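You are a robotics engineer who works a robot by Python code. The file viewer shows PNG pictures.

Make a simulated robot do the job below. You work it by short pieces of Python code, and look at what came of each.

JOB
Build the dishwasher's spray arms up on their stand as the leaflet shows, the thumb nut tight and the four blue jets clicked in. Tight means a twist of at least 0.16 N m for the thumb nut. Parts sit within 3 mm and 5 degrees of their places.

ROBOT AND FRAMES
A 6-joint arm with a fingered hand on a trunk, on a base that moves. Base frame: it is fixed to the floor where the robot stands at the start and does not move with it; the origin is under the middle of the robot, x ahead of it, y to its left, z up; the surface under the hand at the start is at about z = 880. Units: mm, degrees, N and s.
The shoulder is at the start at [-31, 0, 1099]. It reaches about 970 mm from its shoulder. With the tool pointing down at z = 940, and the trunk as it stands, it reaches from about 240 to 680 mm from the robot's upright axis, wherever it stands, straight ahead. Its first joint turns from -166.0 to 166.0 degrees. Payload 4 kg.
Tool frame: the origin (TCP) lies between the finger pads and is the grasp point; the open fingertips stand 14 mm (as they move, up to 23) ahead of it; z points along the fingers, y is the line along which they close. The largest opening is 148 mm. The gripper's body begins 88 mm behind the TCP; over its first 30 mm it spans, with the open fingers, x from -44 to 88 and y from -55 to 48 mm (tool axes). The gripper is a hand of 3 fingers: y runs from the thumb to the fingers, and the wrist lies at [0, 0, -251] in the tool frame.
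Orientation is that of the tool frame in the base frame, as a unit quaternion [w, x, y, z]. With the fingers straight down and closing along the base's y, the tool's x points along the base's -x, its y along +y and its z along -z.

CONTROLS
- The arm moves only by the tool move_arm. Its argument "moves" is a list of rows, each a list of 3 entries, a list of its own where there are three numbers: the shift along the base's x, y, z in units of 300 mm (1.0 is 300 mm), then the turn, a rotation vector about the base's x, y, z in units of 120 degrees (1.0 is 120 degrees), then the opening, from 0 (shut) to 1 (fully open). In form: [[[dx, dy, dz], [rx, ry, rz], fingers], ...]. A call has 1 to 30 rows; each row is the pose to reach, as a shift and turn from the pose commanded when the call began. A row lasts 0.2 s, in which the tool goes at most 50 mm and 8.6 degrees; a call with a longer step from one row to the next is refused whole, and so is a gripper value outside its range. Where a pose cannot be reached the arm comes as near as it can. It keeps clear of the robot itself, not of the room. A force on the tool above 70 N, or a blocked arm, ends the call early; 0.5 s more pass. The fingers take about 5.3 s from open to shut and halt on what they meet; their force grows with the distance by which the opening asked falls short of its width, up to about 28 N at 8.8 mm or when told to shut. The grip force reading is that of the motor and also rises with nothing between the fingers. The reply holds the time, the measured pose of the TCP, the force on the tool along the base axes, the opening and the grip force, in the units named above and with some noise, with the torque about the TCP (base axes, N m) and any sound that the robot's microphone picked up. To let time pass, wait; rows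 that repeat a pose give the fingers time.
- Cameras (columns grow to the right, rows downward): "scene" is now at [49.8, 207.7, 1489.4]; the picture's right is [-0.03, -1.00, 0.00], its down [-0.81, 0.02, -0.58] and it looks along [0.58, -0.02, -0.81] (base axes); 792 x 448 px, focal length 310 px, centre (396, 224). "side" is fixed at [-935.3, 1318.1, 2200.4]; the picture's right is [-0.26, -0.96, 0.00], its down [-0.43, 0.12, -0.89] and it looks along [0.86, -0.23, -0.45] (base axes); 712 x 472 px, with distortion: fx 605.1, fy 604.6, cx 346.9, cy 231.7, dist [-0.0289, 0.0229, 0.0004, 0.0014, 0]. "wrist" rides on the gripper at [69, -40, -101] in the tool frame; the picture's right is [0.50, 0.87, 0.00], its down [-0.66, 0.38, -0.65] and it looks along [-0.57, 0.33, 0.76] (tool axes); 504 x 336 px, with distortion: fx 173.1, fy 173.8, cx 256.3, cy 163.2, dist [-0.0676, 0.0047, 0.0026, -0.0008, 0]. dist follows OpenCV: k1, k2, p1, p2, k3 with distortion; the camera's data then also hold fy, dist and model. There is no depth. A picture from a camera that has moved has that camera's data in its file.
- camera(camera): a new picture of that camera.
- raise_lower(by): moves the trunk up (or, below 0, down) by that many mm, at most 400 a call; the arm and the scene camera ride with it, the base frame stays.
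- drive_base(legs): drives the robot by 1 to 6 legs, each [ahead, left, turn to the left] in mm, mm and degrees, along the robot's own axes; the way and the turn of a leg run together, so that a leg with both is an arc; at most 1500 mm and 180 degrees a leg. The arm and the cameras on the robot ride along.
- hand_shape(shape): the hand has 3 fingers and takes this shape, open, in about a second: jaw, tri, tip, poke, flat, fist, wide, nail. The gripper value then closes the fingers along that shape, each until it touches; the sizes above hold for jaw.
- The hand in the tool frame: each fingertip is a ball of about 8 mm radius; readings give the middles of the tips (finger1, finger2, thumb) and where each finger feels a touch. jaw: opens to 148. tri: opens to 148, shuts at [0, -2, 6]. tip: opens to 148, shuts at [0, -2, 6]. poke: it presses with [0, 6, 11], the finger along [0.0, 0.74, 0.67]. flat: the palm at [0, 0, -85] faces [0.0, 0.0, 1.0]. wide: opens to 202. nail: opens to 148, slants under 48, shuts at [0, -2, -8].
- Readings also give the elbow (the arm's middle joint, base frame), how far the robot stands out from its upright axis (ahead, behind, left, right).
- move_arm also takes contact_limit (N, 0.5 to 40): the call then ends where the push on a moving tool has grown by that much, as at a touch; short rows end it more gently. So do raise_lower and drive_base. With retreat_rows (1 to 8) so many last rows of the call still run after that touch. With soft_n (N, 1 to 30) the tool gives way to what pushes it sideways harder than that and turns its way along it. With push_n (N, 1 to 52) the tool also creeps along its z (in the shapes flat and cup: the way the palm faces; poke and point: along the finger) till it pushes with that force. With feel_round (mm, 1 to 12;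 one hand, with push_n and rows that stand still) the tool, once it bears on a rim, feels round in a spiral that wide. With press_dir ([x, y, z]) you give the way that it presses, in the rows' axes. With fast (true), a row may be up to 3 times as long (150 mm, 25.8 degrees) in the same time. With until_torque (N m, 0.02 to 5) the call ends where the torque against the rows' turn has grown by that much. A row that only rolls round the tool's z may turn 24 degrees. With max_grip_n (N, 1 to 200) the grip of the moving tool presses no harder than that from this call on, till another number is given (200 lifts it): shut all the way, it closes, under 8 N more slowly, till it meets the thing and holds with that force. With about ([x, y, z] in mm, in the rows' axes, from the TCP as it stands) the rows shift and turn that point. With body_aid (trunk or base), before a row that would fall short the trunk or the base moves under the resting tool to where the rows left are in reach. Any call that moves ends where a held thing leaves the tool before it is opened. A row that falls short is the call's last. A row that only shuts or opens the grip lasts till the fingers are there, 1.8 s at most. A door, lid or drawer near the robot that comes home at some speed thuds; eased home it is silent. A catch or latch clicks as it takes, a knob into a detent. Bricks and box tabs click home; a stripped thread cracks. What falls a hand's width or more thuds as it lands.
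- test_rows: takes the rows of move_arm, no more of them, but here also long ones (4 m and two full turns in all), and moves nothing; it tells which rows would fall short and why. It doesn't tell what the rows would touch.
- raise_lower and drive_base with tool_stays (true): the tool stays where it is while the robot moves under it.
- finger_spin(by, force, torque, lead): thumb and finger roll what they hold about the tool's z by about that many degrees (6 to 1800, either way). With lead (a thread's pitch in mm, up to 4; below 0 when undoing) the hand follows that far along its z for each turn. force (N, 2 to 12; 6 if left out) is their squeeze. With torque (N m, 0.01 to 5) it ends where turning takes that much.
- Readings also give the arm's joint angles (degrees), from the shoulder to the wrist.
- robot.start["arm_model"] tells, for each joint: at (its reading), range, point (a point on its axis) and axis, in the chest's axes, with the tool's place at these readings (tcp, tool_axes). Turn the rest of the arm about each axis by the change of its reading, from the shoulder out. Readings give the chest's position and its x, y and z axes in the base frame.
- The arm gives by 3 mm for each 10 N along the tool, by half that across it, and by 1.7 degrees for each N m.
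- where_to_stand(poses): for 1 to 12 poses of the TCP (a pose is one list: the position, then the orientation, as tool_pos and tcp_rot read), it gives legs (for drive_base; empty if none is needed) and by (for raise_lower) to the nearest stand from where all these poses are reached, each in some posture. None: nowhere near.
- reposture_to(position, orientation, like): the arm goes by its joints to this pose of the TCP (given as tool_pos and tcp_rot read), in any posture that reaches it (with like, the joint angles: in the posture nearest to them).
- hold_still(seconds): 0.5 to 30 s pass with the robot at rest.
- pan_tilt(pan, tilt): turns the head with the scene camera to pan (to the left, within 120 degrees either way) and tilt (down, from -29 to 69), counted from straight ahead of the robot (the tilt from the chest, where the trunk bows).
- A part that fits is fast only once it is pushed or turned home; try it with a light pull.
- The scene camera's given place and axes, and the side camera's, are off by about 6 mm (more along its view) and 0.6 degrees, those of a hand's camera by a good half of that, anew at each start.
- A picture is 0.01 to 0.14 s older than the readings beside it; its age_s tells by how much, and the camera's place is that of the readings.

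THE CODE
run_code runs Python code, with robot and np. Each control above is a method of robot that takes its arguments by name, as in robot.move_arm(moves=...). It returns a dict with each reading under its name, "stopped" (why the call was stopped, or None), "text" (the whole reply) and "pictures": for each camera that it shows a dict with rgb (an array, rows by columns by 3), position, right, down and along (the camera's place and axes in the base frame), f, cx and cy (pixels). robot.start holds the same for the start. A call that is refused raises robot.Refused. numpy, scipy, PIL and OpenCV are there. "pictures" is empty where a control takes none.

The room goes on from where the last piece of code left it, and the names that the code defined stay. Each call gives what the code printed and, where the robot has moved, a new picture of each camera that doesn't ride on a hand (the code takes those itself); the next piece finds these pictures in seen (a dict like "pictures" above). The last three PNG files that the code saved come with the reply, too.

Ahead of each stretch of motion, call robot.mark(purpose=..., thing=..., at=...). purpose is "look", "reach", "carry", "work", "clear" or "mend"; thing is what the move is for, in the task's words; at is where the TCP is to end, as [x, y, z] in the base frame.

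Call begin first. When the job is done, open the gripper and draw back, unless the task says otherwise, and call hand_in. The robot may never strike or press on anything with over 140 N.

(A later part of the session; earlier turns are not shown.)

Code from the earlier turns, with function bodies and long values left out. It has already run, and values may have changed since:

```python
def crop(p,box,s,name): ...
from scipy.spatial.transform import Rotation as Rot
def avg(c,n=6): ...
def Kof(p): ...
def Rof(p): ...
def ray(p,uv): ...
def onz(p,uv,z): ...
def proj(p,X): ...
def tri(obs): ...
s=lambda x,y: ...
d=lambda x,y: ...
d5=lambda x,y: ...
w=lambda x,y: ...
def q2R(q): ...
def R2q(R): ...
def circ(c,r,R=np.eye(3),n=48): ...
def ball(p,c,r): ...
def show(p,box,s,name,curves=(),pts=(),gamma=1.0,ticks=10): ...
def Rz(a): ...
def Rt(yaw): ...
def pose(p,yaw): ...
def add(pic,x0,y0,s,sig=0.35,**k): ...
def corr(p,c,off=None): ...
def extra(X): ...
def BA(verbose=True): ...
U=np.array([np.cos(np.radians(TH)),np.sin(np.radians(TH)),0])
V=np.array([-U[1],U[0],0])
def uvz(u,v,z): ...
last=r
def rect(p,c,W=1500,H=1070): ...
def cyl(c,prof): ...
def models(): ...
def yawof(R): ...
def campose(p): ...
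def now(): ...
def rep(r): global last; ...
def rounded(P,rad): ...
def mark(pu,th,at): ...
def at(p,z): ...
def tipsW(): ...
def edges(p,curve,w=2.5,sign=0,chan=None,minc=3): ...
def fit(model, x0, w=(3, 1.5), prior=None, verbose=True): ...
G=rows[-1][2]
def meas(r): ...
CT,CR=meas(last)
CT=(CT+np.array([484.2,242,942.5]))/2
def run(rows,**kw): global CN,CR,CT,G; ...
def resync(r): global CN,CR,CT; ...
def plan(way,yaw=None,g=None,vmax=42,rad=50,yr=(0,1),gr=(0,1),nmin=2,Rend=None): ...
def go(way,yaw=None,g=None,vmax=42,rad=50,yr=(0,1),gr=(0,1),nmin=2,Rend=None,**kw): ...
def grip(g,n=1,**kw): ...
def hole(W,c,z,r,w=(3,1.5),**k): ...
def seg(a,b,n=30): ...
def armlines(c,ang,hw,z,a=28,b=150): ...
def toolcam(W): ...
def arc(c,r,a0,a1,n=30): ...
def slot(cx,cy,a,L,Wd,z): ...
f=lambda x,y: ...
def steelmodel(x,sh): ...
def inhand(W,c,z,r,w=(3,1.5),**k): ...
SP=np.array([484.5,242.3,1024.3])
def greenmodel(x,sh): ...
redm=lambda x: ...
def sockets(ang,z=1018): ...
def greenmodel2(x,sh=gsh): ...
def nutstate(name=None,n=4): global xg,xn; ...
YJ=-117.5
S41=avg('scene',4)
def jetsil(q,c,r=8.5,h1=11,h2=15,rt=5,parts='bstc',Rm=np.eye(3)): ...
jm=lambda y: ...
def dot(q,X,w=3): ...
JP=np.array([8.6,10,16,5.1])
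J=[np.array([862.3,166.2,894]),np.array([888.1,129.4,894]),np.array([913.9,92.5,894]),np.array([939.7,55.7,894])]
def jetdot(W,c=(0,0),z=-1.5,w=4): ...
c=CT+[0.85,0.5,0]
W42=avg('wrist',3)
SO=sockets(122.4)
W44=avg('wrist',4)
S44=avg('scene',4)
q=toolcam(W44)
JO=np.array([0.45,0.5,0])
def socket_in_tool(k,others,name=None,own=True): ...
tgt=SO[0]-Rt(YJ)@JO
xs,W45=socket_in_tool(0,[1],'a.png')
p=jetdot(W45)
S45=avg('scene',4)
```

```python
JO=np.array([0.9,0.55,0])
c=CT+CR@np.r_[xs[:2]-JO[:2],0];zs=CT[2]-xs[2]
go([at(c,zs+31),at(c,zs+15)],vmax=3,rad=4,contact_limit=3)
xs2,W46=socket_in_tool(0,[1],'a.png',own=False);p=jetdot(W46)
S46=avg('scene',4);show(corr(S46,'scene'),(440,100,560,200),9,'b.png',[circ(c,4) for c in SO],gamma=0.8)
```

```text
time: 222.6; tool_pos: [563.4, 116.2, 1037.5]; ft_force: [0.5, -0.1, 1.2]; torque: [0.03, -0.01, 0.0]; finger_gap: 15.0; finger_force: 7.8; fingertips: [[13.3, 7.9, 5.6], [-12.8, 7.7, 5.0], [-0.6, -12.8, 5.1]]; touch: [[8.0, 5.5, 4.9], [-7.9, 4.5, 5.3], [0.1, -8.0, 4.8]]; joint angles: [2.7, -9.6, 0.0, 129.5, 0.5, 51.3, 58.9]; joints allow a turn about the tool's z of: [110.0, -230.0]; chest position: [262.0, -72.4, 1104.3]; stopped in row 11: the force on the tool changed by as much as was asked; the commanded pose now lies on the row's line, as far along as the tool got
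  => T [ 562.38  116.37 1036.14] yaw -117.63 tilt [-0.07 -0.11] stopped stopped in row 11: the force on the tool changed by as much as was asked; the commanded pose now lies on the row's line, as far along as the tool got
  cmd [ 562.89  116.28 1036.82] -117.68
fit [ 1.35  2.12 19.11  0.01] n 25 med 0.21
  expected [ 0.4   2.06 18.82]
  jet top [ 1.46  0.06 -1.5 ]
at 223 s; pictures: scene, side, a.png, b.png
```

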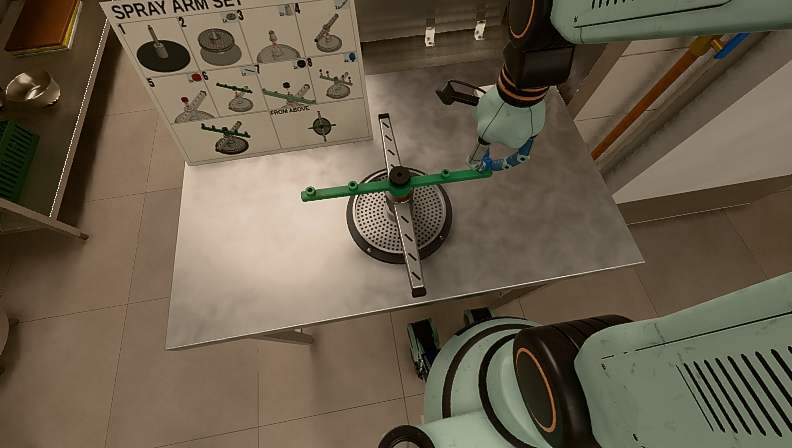

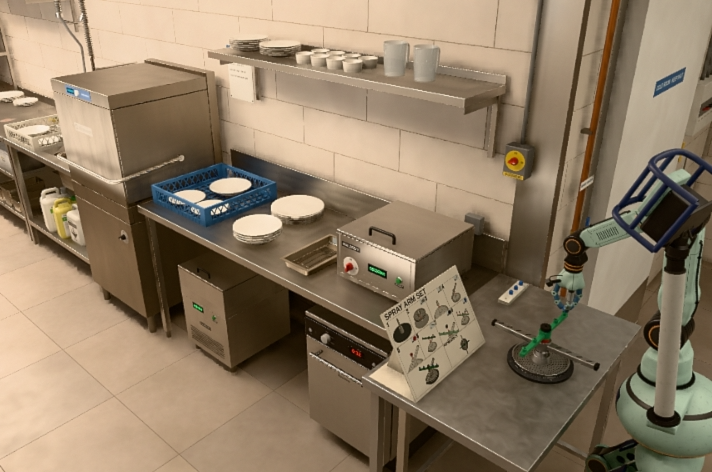

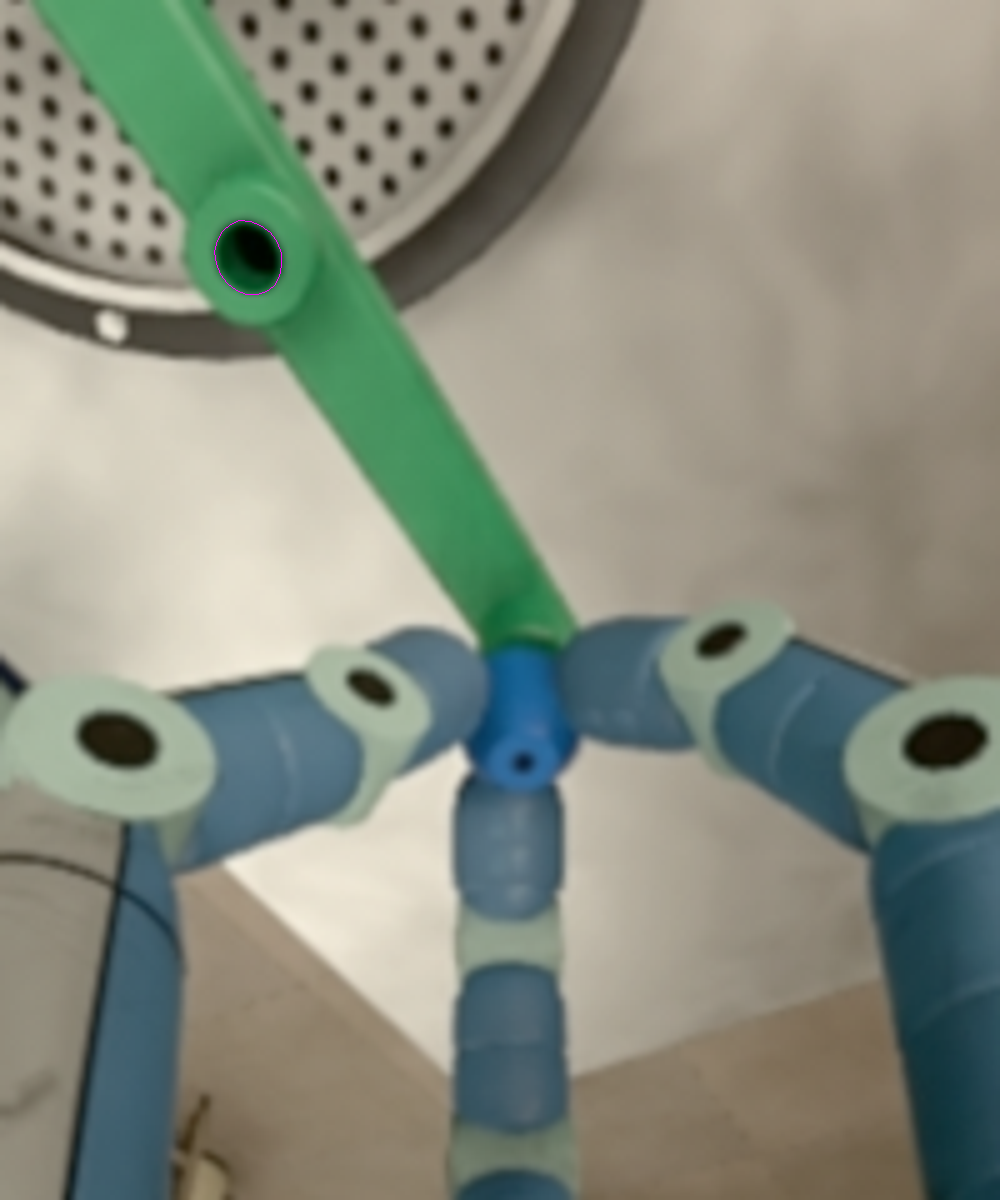

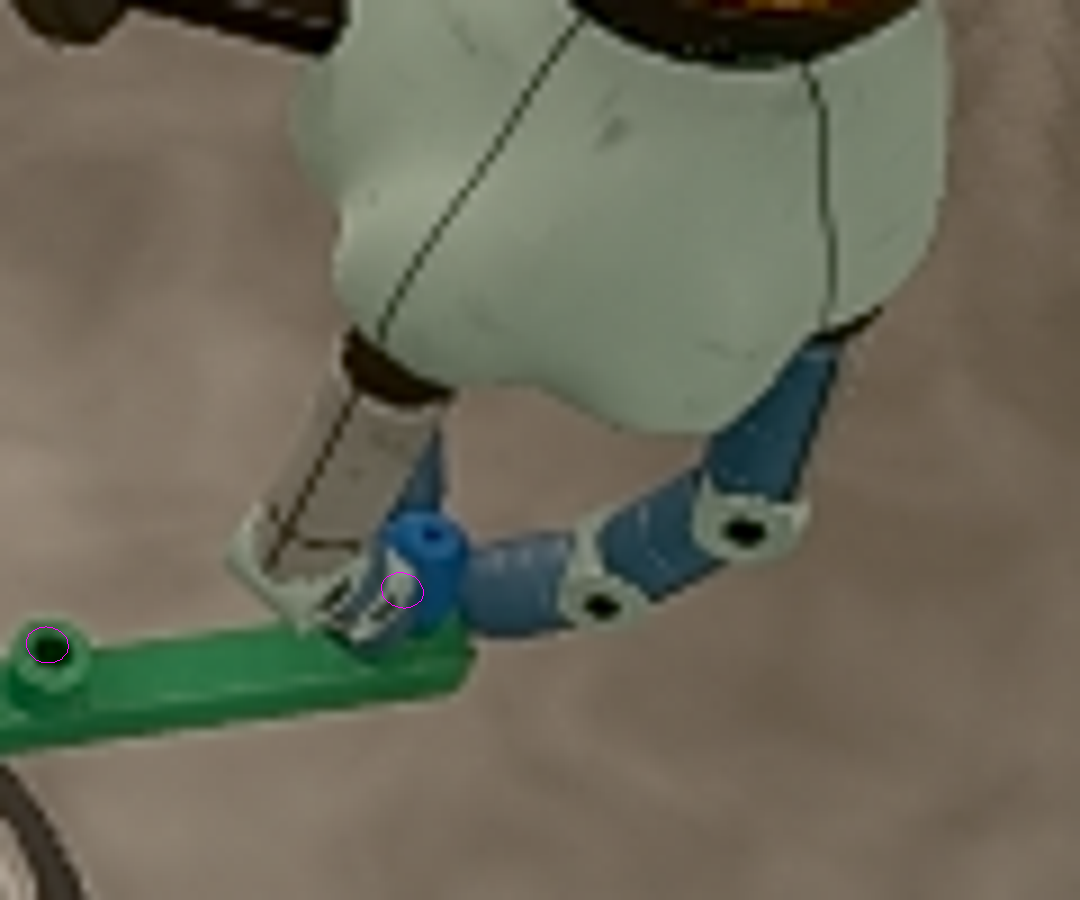

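```python
def armpose(S,ks,x0=(0,0),ref=None):
    q=corr(S,'scene');ss=(-150,-80,80,150)
    def m(x):
        e=Rz(122.5+x[0])@np.array([np.cos(np.radians(x[1])),0,np.sin(np.radians(x[1]))]);up=np.cross(e,np.cross([0,0,1],e))
        o=x[2:5] if ref is None else ref
        return [circ(at(SP,1001)+o+ss[k]*e+17*up,3.96,n=20) for k in ks]
    return fit(lambda x:[(q,c,{}) for c in m(x)],np.r_[x0,0,0,0] if ref is None else x0,w=(2,1.2,1.2),prior=[5,5,1,1,1][:5 if ref is None else 2])
a0=armpose(S41,[0,1,2,3]);REF=a0[2:]
armpose(S41,[1,2,3],ref=REF);armpose(S46,[1,2,3],(0,1.2),ref=REF)
q45,q46=toolcam(W45),toolcam(W46)
y=fit(lambda y:[(q45,arc([xs[0],xs[1],xs[2]],y[0],-140,-95),{})],[8.5],w=(2,1.2))
show(q45,(230,105,295,165),14,'a.png',[circ(xs[:3],8.5),circ(xs[:3],4),circ([.9,.55,15.3],8.6)],gamma=0.8)
show(q46,(230,105,295,165),14,'b.png',[circ([.7,.55,22],8.5),circ([.7,.55,15.3],8.6)],gamma=0.8)
```

```text
fit [ 0.05 -0.39 -1.   -0.43  1.12] n 85 med 0.19
fit [0.35 0.22] n 61 med 0.11
fit [-0.51  2.13] n 63 med 0.19
fit [7.79] n 30 med 0.2
at 223 s; pictures: a.png, b.png
```

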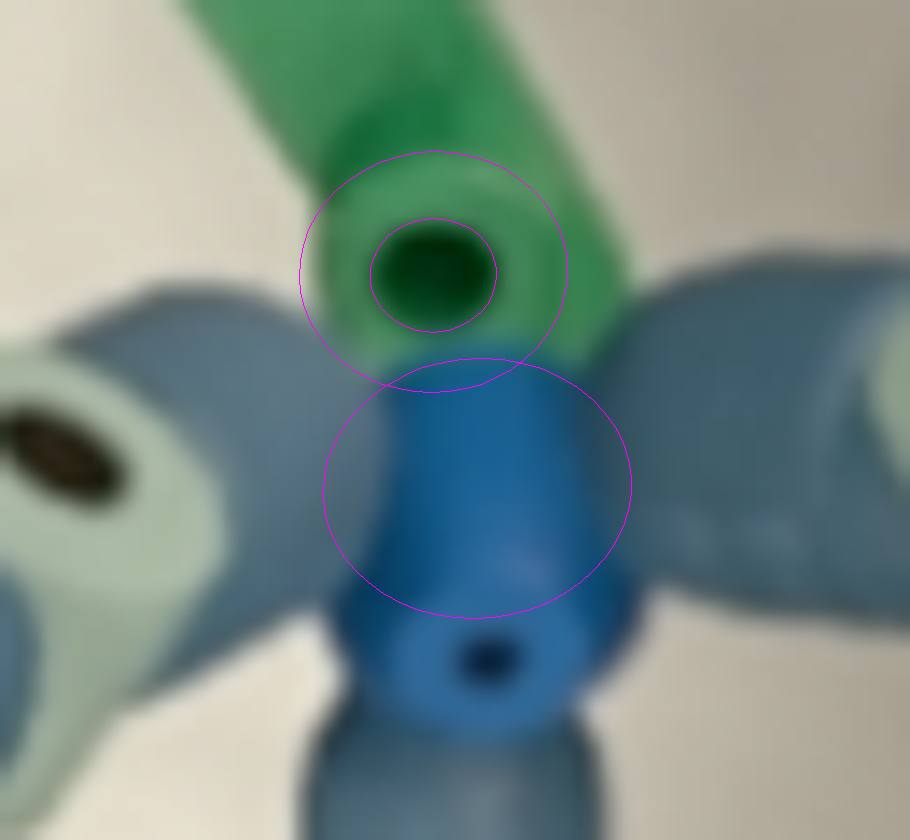

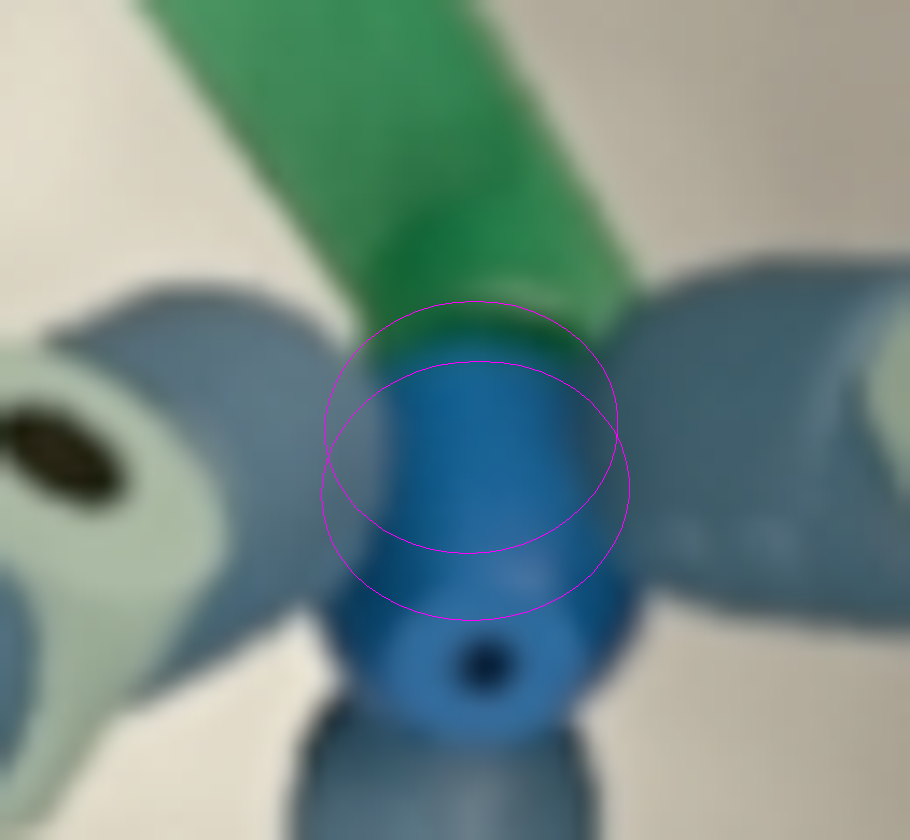

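```python
mark('work','blue jet 1',at(CT,1028))
dv=list(-0.7*V/300)
run([[dv,[0,0,0],G]]*5,push_n=6)
def jetcheck(ks,box,g=(0,2)):
    W=avg('wrist',4);S=avg('scene',4);p=jetdot(W);a=armpose(S,ks,g,ref=REF) if ks else None
    show(toolcam(W),(230,105,295,165),12,'a.png',[circ([.7,.55,22],8.5),circ([.7,.55,15.3],8.6)],gamma=0.8)
    show(corr(S,'scene'),box,8,'b.png',gamma=0.8)
    return W,S
W47,S47=jetcheck([1,2,3],(440,110,540,200))
```

```text
time: 223.9; tool_pos: [562.8, 114.3, 1029.0]; ft_force: [-0.2, 0.4, 1.2]; mean force: [0.02, -0.02, -0.1]; torque: [-0.03, 0.03, -0.01]; finger_gap: 15.0; finger_force: 8.1; fingertips: [[13.3, 7.9, 5.6], [-12.8, 7.7, 5.0], [0.3, -14.2, 4.7]]; touch: [[7.6, 4.8, 4.3], [-8.1, 3.2, 5.1], [0.2, -8.5, 5.7]]; joint angles: [2.9, -8.9, 0.0, 130.2, 0.6, 49.9, 58.6]; joints allow a turn about the tool's z of: [110.0, -230.0]; chest position: [262.1, -72.4, 1104.3]
  => T [ 562.62  114.77 1028.84] yaw -117.66 tilt [-0.08 -0.1 ] stopped None
  cmd [ 562.71  114.53 1028.92] -117.70
  jet top [ 1.39 -0.16 -1.5 ]
fit [-0.9   2.41] n 63 med 0.29
at 224 s; pictures: scene, side, a.png, b.png
```

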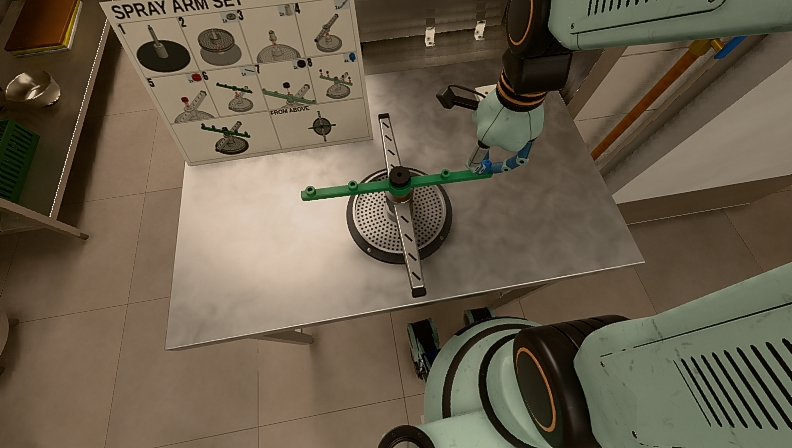

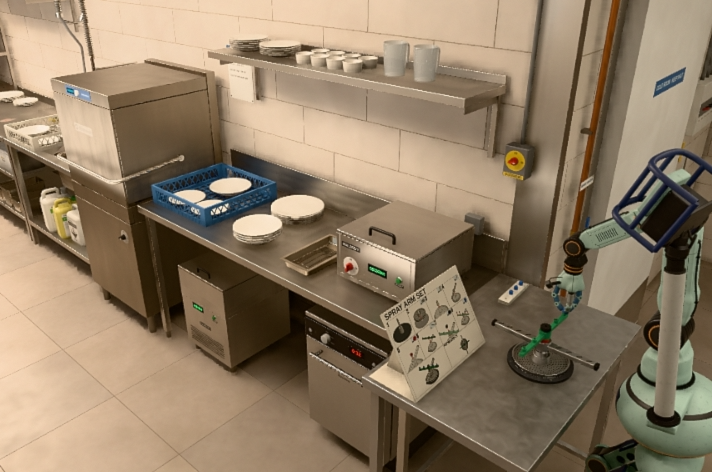

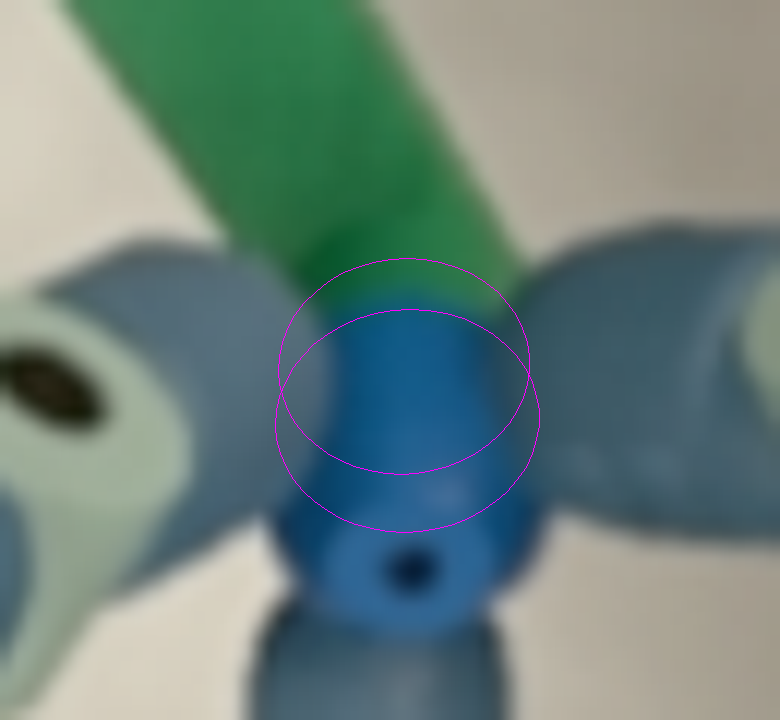

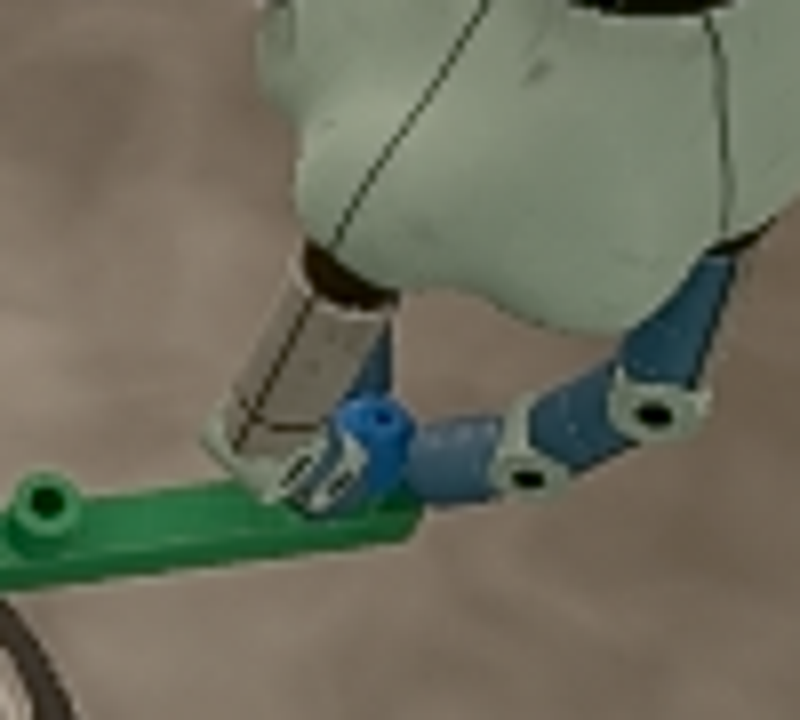

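```python
run([[[0,0,0],[0,0,0],G]]*7,push_n=12,max_grip_n=14)
W48,S48=jetcheck([1,2,3],(440,110,540,200),(-1,3))
```

```text
time: 225.4; tool_pos: [563.2, 114.3, 1023.7]; ft_force: [0.1, -0.3, 9.9]; mean force: [-0.08, -0.3, 6.46]; torque: [0.07, 0.04, 0.01]; finger_gap: 16.3; finger_force: 14.2; fingertips: [[13.3, 7.9, 5.6], [-12.7, 7.0, 5.3], [0.1, -11.9, 4.6]]; touch: [[8.1, 6.2, 4.7], [-6.8, 5.1, 4.9], [-0.3, -7.3, 5.1]]; joint angles: [3.0, -8.4, 0.0, 130.9, 0.7, 48.7, 58.4]; joints allow a turn about the tool's z of: [110.0, -230.0]; chest position: [261.8, -72.6, 1104.3]; heard: snap
  => T [ 563.15  113.53 1024.91] yaw -117.74 tilt [-0.05 -0.01] stopped None
  cmd [ 563.19  113.96 1022.37] -117.74
  jet top [ 0.35  1.25 -1.5 ]
fit [-1.03  3.57] n 60 med 0.2
at 225 s; pictures: scene, side, a.png, b.png
```

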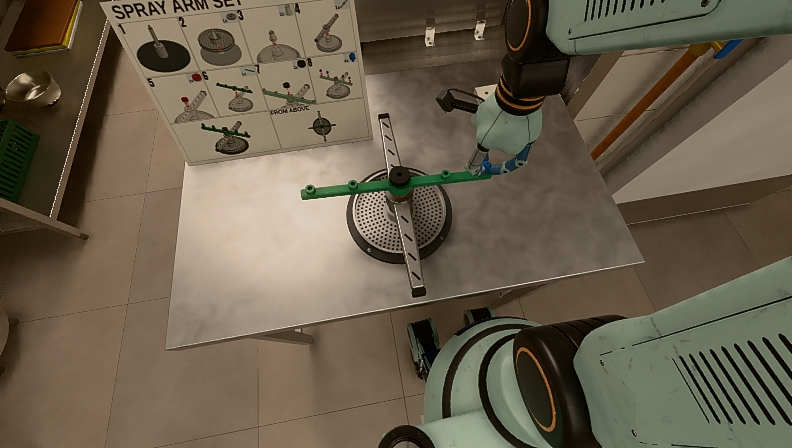

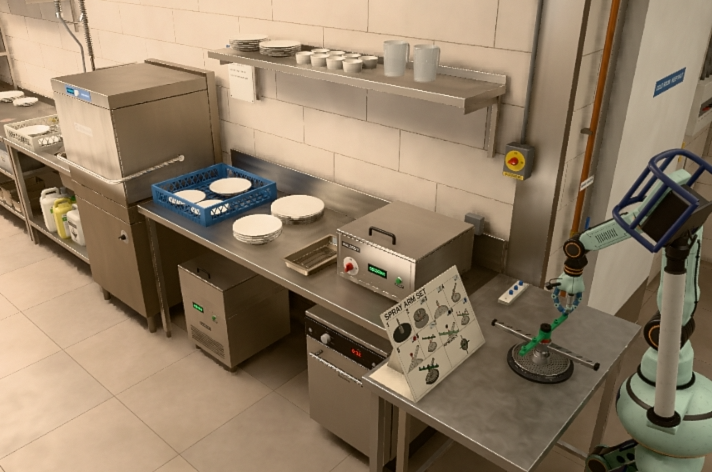

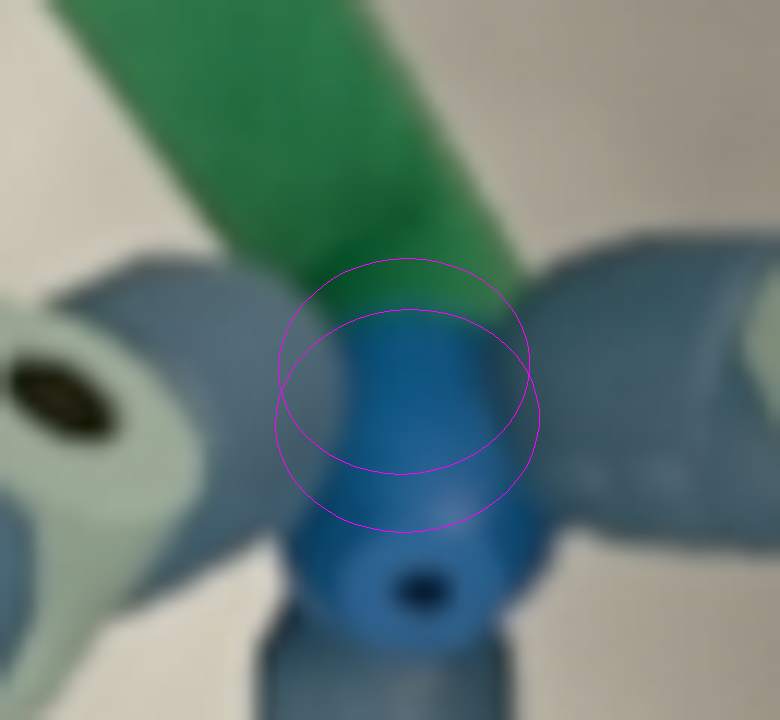

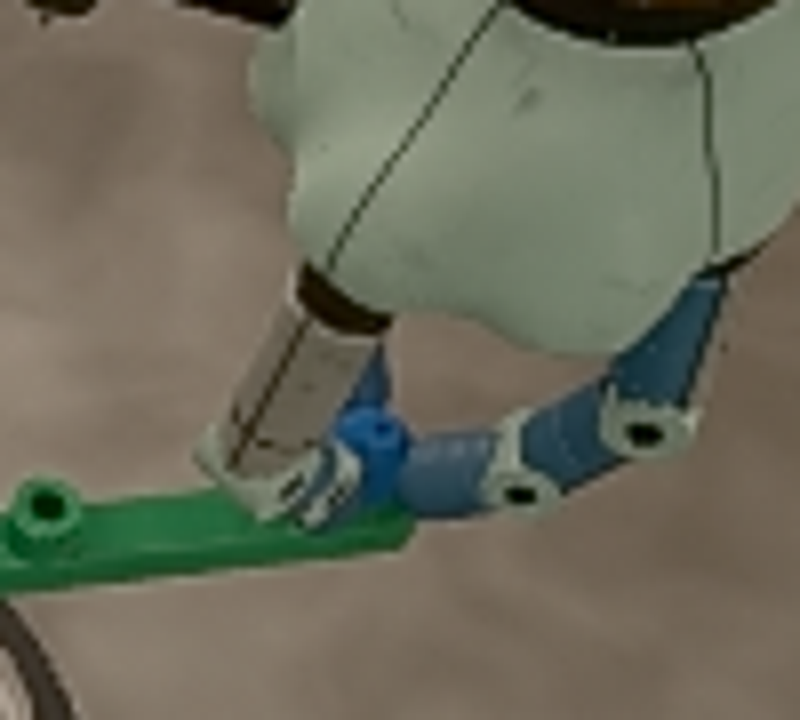

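```python
c=np.array([563.8,115.3,0])
mark('work','blue jet 1',at(c,1040))
rows=plan([at(c,1040.5)],vmax=5);run(rows+rows[-1:])
W49,S49=jetcheck([1,2,3],(440,110,540,200),(0,-2.3))
```

```text
time: 227.1; tool_pos: [562.6, 115.7, 1038.2]; ft_force: [-1.1, 0.8, -0.5]; torque: [-0.02, -0.02, 0.02]; finger_gap: 15.9; finger_force: 14.2; fingertips: [[13.6, 8.0, 5.2], [-12.7, 7.0, 5.3], [0.1, -12.6, 5.2]]; touch: [[8.3, 4.6, 5.0], [-8.5, 4.0, 5.4], [-0.6, -7.8, 4.2]]; joint angles: [2.6, -9.6, 0.0, 129.4, 0.4, 51.5, 59.0]; joints allow a turn about the tool's z of: [110.0, -230.0]; chest position: [262.0, -72.3, 1104.3]
  => T [ 562.77  115.   1037.59] yaw -117.71 tilt [-0.01 -0.14] stopped None
  cmd [ 563.24  115.33 1039.2 ] -117.71
  jet top [ 1.11  0.07 -1.5 ]
fit [-0.38 -1.33] n 65 med 0.2
at 227 s; pictures: scene, side, a.png, b.png
```

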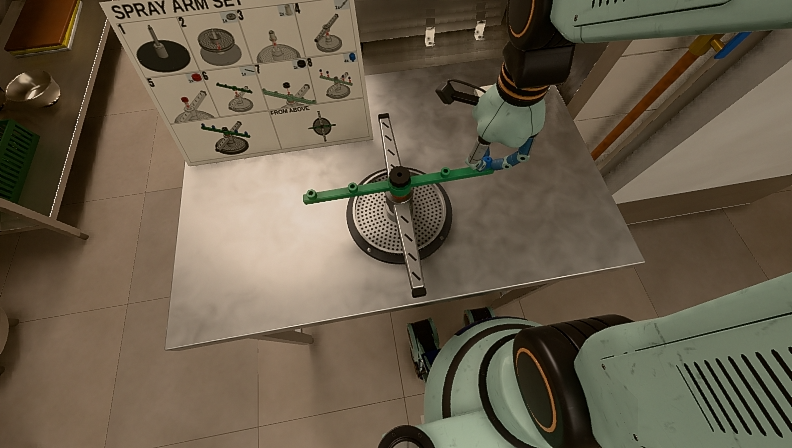

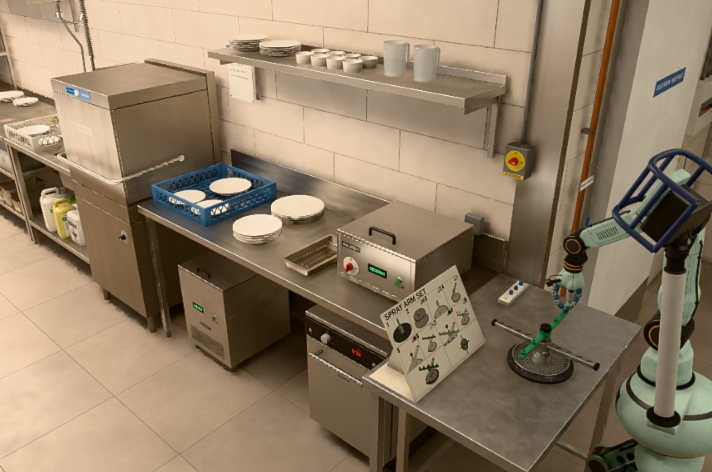

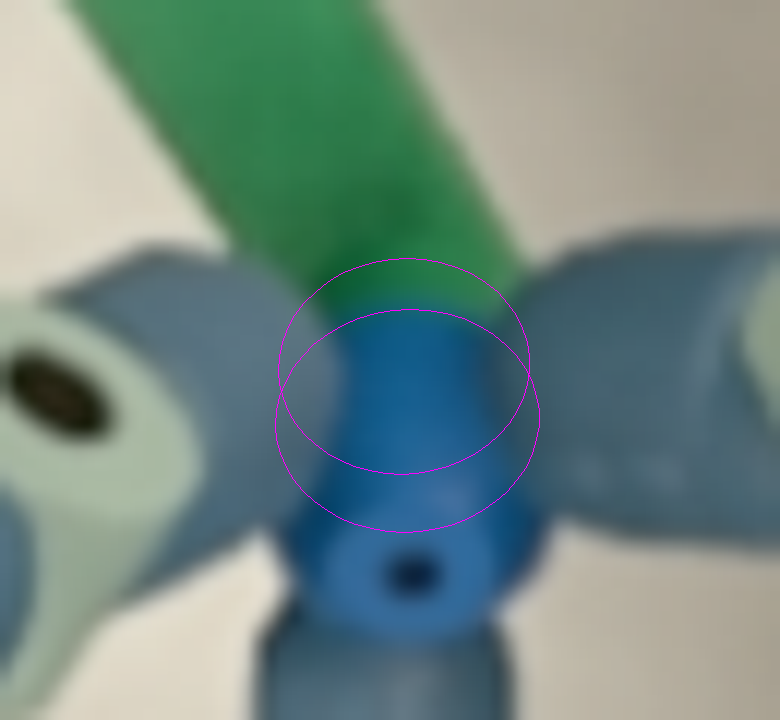

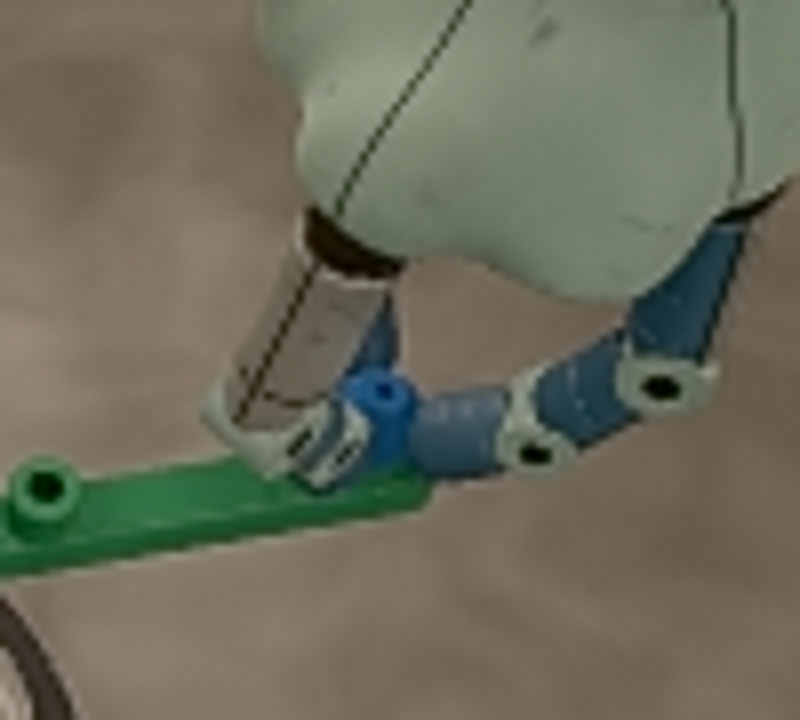

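```python
def release(n,c,zl=1034):
    mark('clear','blue jet %d'%n,at(c,1065))
    dv=list((at(c,zl)-CT)/300)
    run([[dv,[0,0,0],G],[dv,[0,0,0],30/148]])
def reachjet(i):
    mark('reach','blue jet %d'%(i+1),at(J[i],909))
    go([at(CT,1090),at(J[i]+(CT-J[i])*0.15,1030),at(J[i],980),at(J[i],942)],yaw=YJ,g=30/148,rad=[28,60,25])
    W=avg('wrist',4);q=corr(W,'wrist');T,R=campose(W)
    zb=894.3+T[2]-(T[2]+last['tool_pos'][2]+CT[2])/3
    x=fit(lambda x:[(q,c,{}) for c in jetsil(q,[x[0],x[1],zb],*JP,parts='bsc')],J[i][:2],w=(4,2,1.5))
    show(q,(200,70,320,190),7,'a.png',jetsil(q,at(x,zb),*JP,parts='bscT'))
    rel=np.r_[x-T[:2],0];print('rel',rel);return rel
release(1,CT+0.8*U)
rel=reachjet(1)
S50=avg('scene',4);a=armpose(S50,[1,2,3],ref=REF)
show(corr(S50,'scene'),(290,140,510,230),7,'b.png',sum([cyl(c,[(8.6,1018),(5,1034)]) for c in SO[:1]],[])+[circ(c,4) for c in SO[1:]],gamma=0.8)
```

```text
time: 228.4; tool_pos: [563.5, 116.4, 1031.9]; ft_force: [-0.1, 0.0, 0.1]; torque: [0.0, 0.02, -0.04]; finger_gap: 30.7; finger_force: 0.0; fingertips: [[19.8, 10.4, 5.8], [-20.2, 10.4, 6.1], [0.3, -22.4, 5.9]]; joint angles: [2.6, -9.0, 0.0, 129.7, 0.5, 50.6, 58.9]; joints allow a turn about the tool's z of: [110.0, -230.0]; chest position: [262.1, -72.4, 1104.3]
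  => T [ 563.93  115.54 1033.77] yaw -117.69 tilt [-0.05 -0.12] stopped None
  cmd [ 563.85  115.83 1033.61] -117.71
time: 231.9; tool_pos: [888.1, 130.0, 941.3]; ft_force: [-0.2, 1.0, 0.7]; torque: [0.0, 0.0, -0.02]; finger_gap: 30.4; finger_force: 0.2; fingertips: [[19.8, 10.4, 5.8], [-20.2, 10.4, 6.1], [0.3, -22.4, 5.9]]; joint angles: [17.7, 40.3, 0.0, 68.7, 3.1, 62.5, 42.5]; joints allow a turn about the tool's z of: [130.0, -210.0]; chest position: [262.1, -72.4, 1104.3]
  => T [888.16 129.1  943.4 ] yaw -117.28 tilt [0.04 0.07] stopped None
  cmd [888.11 129.44 942.09] -117.47
fit [887.88 128.73] n 36 med 0.01
rel [-0.28 -0.37  0.  ]
fit [0.27 0.3 ] n 65 med 0.19
at 232 s; pictures: scene, side, a.png, b.png
```

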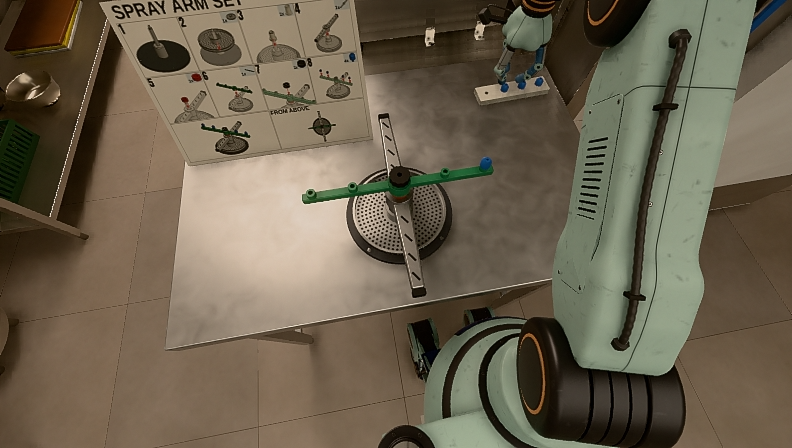

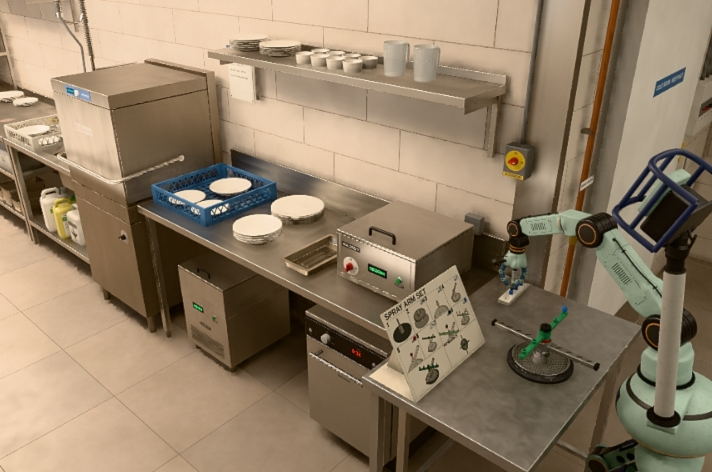

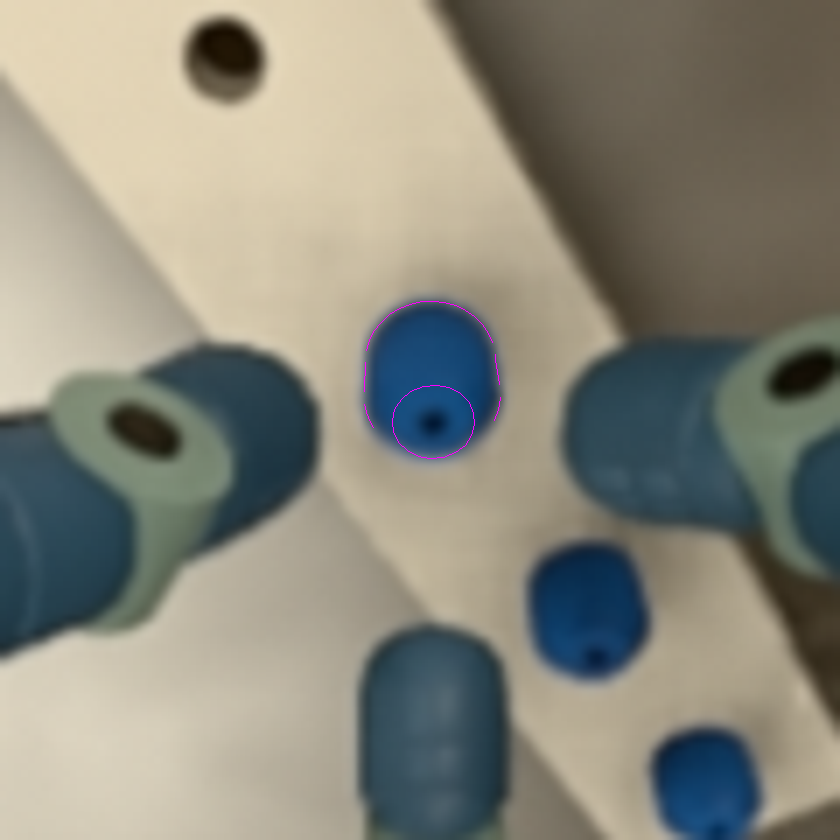

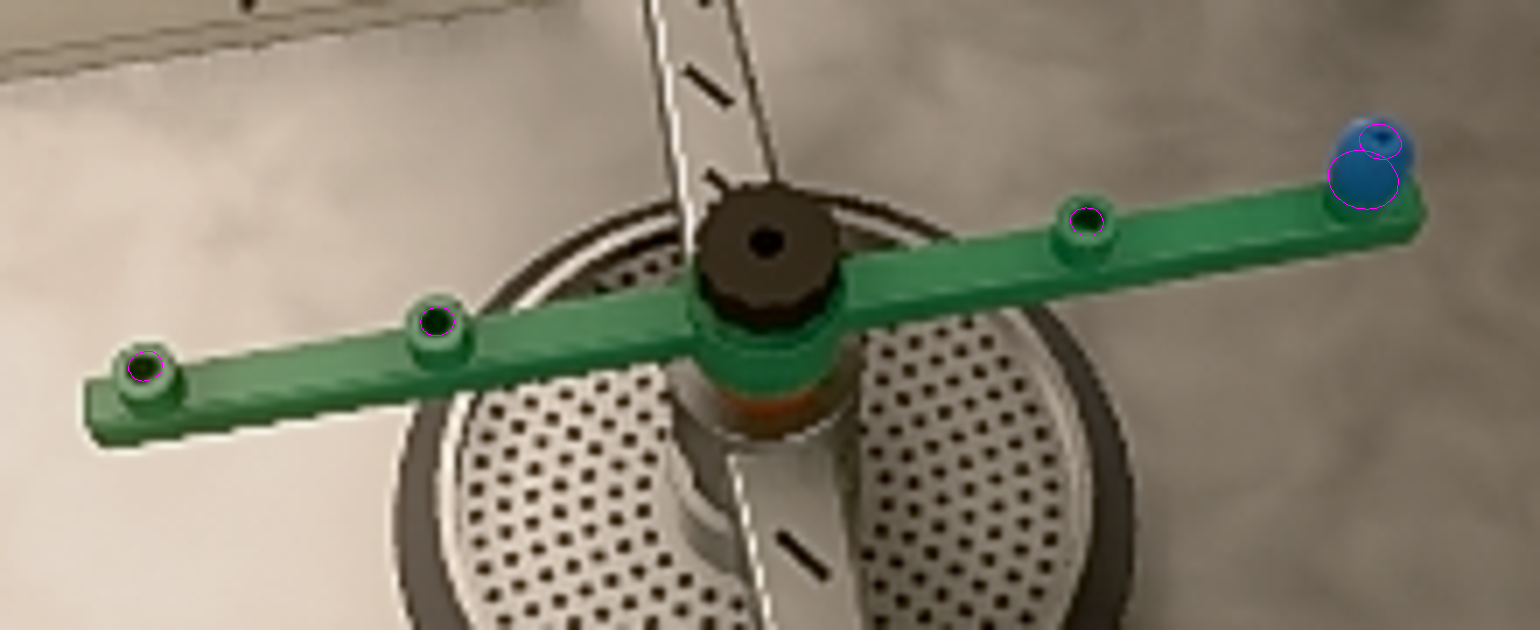

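```python
def pickjet(rel):
    go([at(CT+rel,908)],yaw=YJ,vmax=5,g=27/148,contact_limit=6)
    p=jetdot(avg('wrist',3))
    assert np.linalg.norm(p[:2]-[1,0])<2.5
    grip(0.0,max_grip_n=8)
    p=jetdot(avg('wrist',3))
    assert 12<last['finger_gap']<19 and np.linalg.norm(p[:2]-[1,0])<2
def carryjet(n,k,others):
    tgt=SO[k]-Rt(YJ)@np.array([.7,.5,0])
    mark('carry','blue jet %d'%n,at(tgt,1033))
    go([at(CT,975),at(tgt+(CT-tgt)*0.5,1088),at(tgt,1088),at(tgt,1058)],yaw=YJ,rad=[40,70,24],vmax=34)
    xs,W=socket_in_tool(k,others,'a.png');p=jetdot(W)
    q=toolcam(W);show(q,(230,105,295,165),12,'b.png',jetsil(q,at(p,14.5),*JP,parts='bscT')+[circ(xs[:3],4)],gamma=0.8)
    return xs,p
SO=sockets(122.5)
pickjet(rel)
xs,p=carryjet(2,1,[])
```

```text
time: 234.0; tool_pos: [888.7, 130.6, 910.6]; ft_force: [-1.2, 1.2, 3.0]; torque: [0.03, 0.04, 0.0]; finger_gap: 27.7; finger_force: 0.0; fingertips: [[18.0, 10.5, 5.5], [-18.7, 10.1, 5.2], [-0.2, -22.4, 6.1]]; touch: [[17.6, 11.1, 15.3], [-17.1, 9.4, 15.3], [-1.4, -23.9, 14.9]]; joint angles: [17.5, 42.5, 0.0, 70.0, 3.3, 59.0, 42.4]; joints allow a turn about the tool's z of: [130.0, -210.0]; chest position: [261.7, -72.4, 1104.3]
  => T [888.38 129.32 910.49] yaw -117.30 tilt [0.07 0.08] stopped None
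  cmd [888.   129.21 908.33] -117.48
  jet top [ 0.13  0.4  -1.5 ]
time: 235.2; tool_pos: [887.4, 130.7, 908.2]; ft_force: [0.1, 0.5, 3.1]; mean force: [-0.38, 0.49, 4.47]; torque: [0.01, 0.03, 0.0]; finger_gap: 16.4; finger_force: 8.1; fingertips: [[12.9, 6.9, 5.1], [-12.6, 7.5, 5.4], [0.2, -13.5, 4.6]]; touch: [[8.5, 6.4, 6.4], [-9.3, 4.8, 5.9], [-0.2, -9.5, 7.0]]; joint angles: [17.5, 42.6, 0.0, 70.1, 3.3, 58.9, 42.5]; joints allow a turn about the tool's z of: [130.0, -210.0]; chest position: [261.9, -72.5, 1104.2]
  => T [888.98 130.24 909.97] yaw -117.35 tilt [0.1 0.1] stopped None
  cmd [888.04 129.41 908.23] -117.47
  jet top [ 0.65  0.09 -1.5 ]
time: 239.5; tool_pos: [526.2, 175.1, 1056.7]; ft_force: [-0.1, -0.8, 0.1]; torque: [0.02, -0.02, 0.03]; finger_gap: 15.6; finger_force: 8.4; fingertips: [[13.6, 8.1, 4.2], [-12.6, 7.5, 5.4], [0.2, -13.5, 4.6]]; touch: [[8.4, 5.9, 4.7], [-8.1, 5.2, 4.5], [0.1, -7.0, 5.3]]; joint angles: [-10.7, -10.0, 0.0, 126.2, -2.0, 55.1, 73.2]; joints allow a turn about the tool's z of: [100.0, -240.0]; chest position: [262.1, -72.4, 1104.3]
  => T [ 526.05  173.78 1057.57] yaw -117.34 tilt [-0.03 -0.05] stopped None
  cmd [ 526.62  174.44 1057.86] -117.46
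fit [ 0.1  -0.52 39.45  0.  ] n 25 med 0.1
  expected [ 0.94  0.88 39.38]
  jet top [ 0.63  0.21 -1.5 ]
at 240 s; pictures: scene, side, a.png, b.png
```

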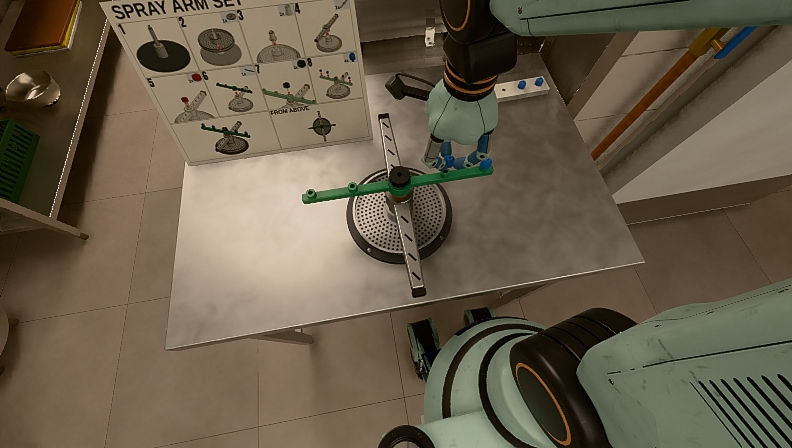

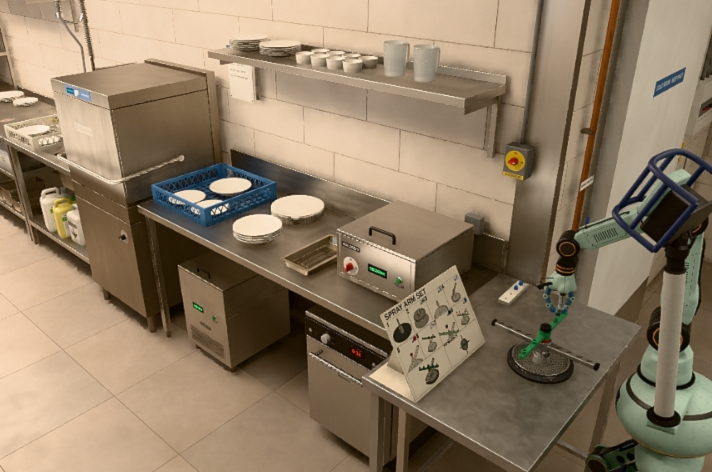

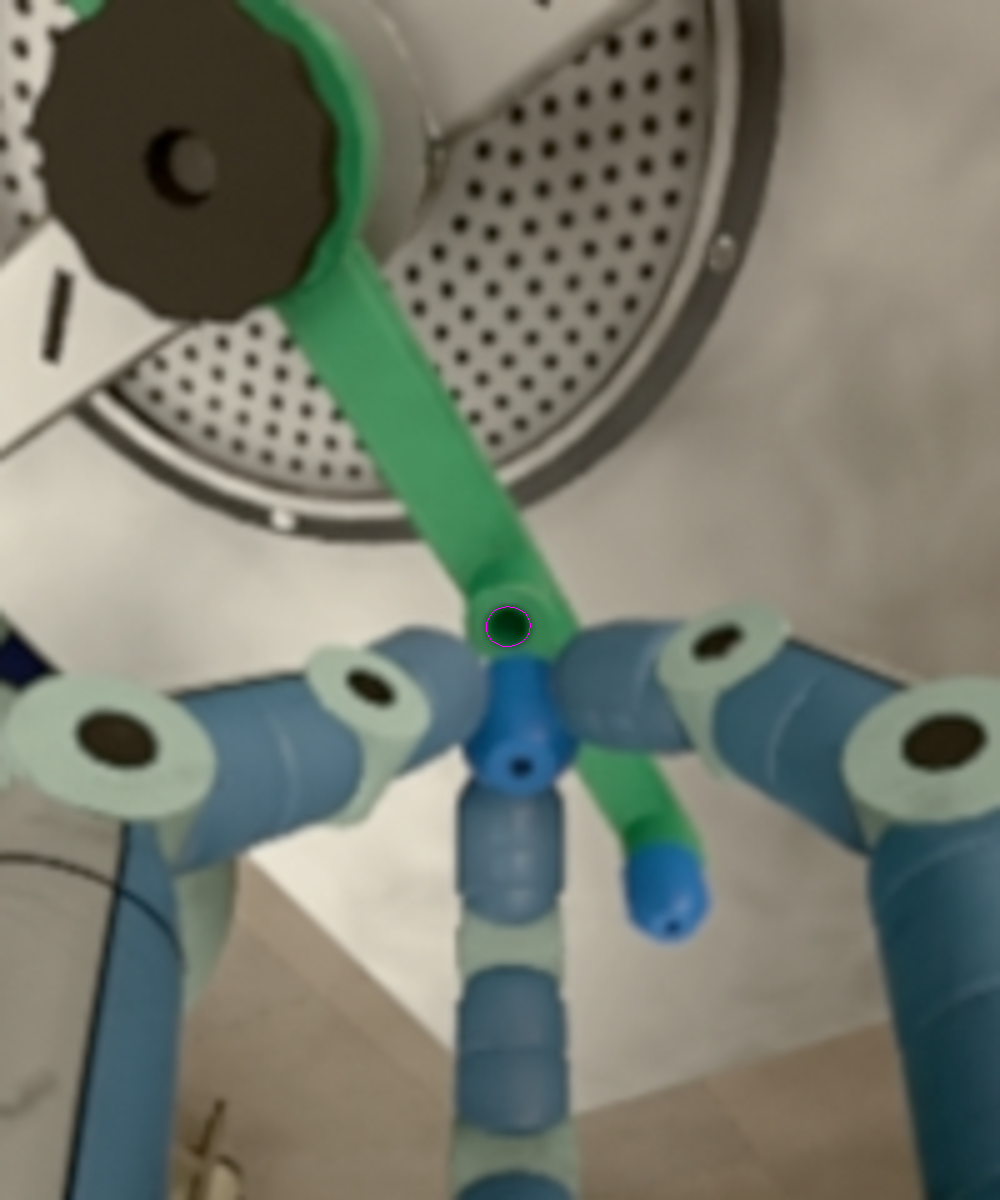

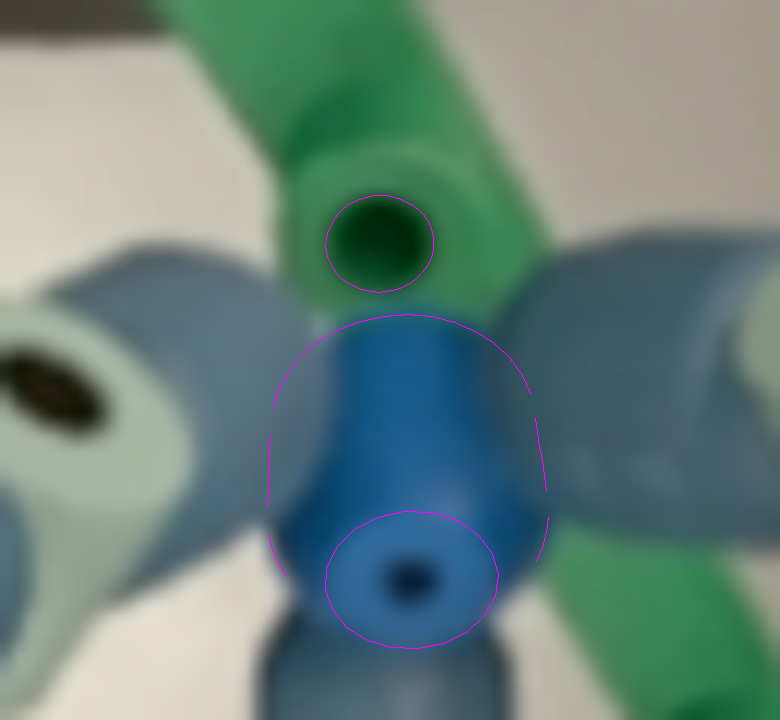

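```python
def lowerjet(xs,p,k,gain=0.7):
    global zs,c_level
    jo=np.array([p[0]-0.35,p[1]+0.2])
    out=np.sign((-150,-80,80,150)[k])*V
    c=CT+gain*CR@np.r_[xs[:2]-jo,0];zs=CT[2]-xs[2];c_level=c.copy()
    go([at(c,zs+31),at(c,zs+23),at(c+0.4*out,zs+(13 if k in(1,2) else 10.5))],vmax=3,rad=3,contact_limit=3)
    print('height over socket',(now()[0][2]+last['tool_pos'][2])/2-zs)
lowerjet(xs,p,1)
W51,S51=jetcheck([2,3],(400,110,500,200),(0,2))
```

```text
time: 242.8; tool_pos: [525.3, 175.9, 1031.5]; ft_force: [0.4, 0.5, 0.2]; torque: [0.04, 0.01, 0.02]; finger_gap: 15.6; finger_force: 7.9; fingertips: [[13.6, 8.1, 4.2], [-12.2, 8.0, 5.3], [0.2, -13.5, 4.6]]; touch: [[8.3, 6.3, 4.6], [-7.8, 5.2, 5.2], [-0.2, -7.5, 4.9]]; joint angles: [-10.5, -7.9, 0.0, 128.8, -2.1, 50.4, 73.2]; joints allow a turn about the tool's z of: [100.0, -240.0]; chest position: [262.0, -72.4, 1104.3]; heard: snap; stopped in row 13: the force on the tool changed by as much as was asked; the commanded pose now lies on the row's line, as far along as the tool got
  => T [ 525.25  175.11 1032.24] yaw -117.34 tilt [-0.14 -0.04] stopped stopped in row 13: the force on the tool changed by as much as was asked; the commanded pose now lies on the row's line, as far along as the tool got
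  cmd [ 525.28  175.5  1031.87] -117.28
height over socket 13.462167431230455
  jet top [ 0.54  0.68 -1.5 ]
fit [-0.46  2.33] n 41 med 0.1
at 243 s; pictures: scene, side, a.png, b.png
```

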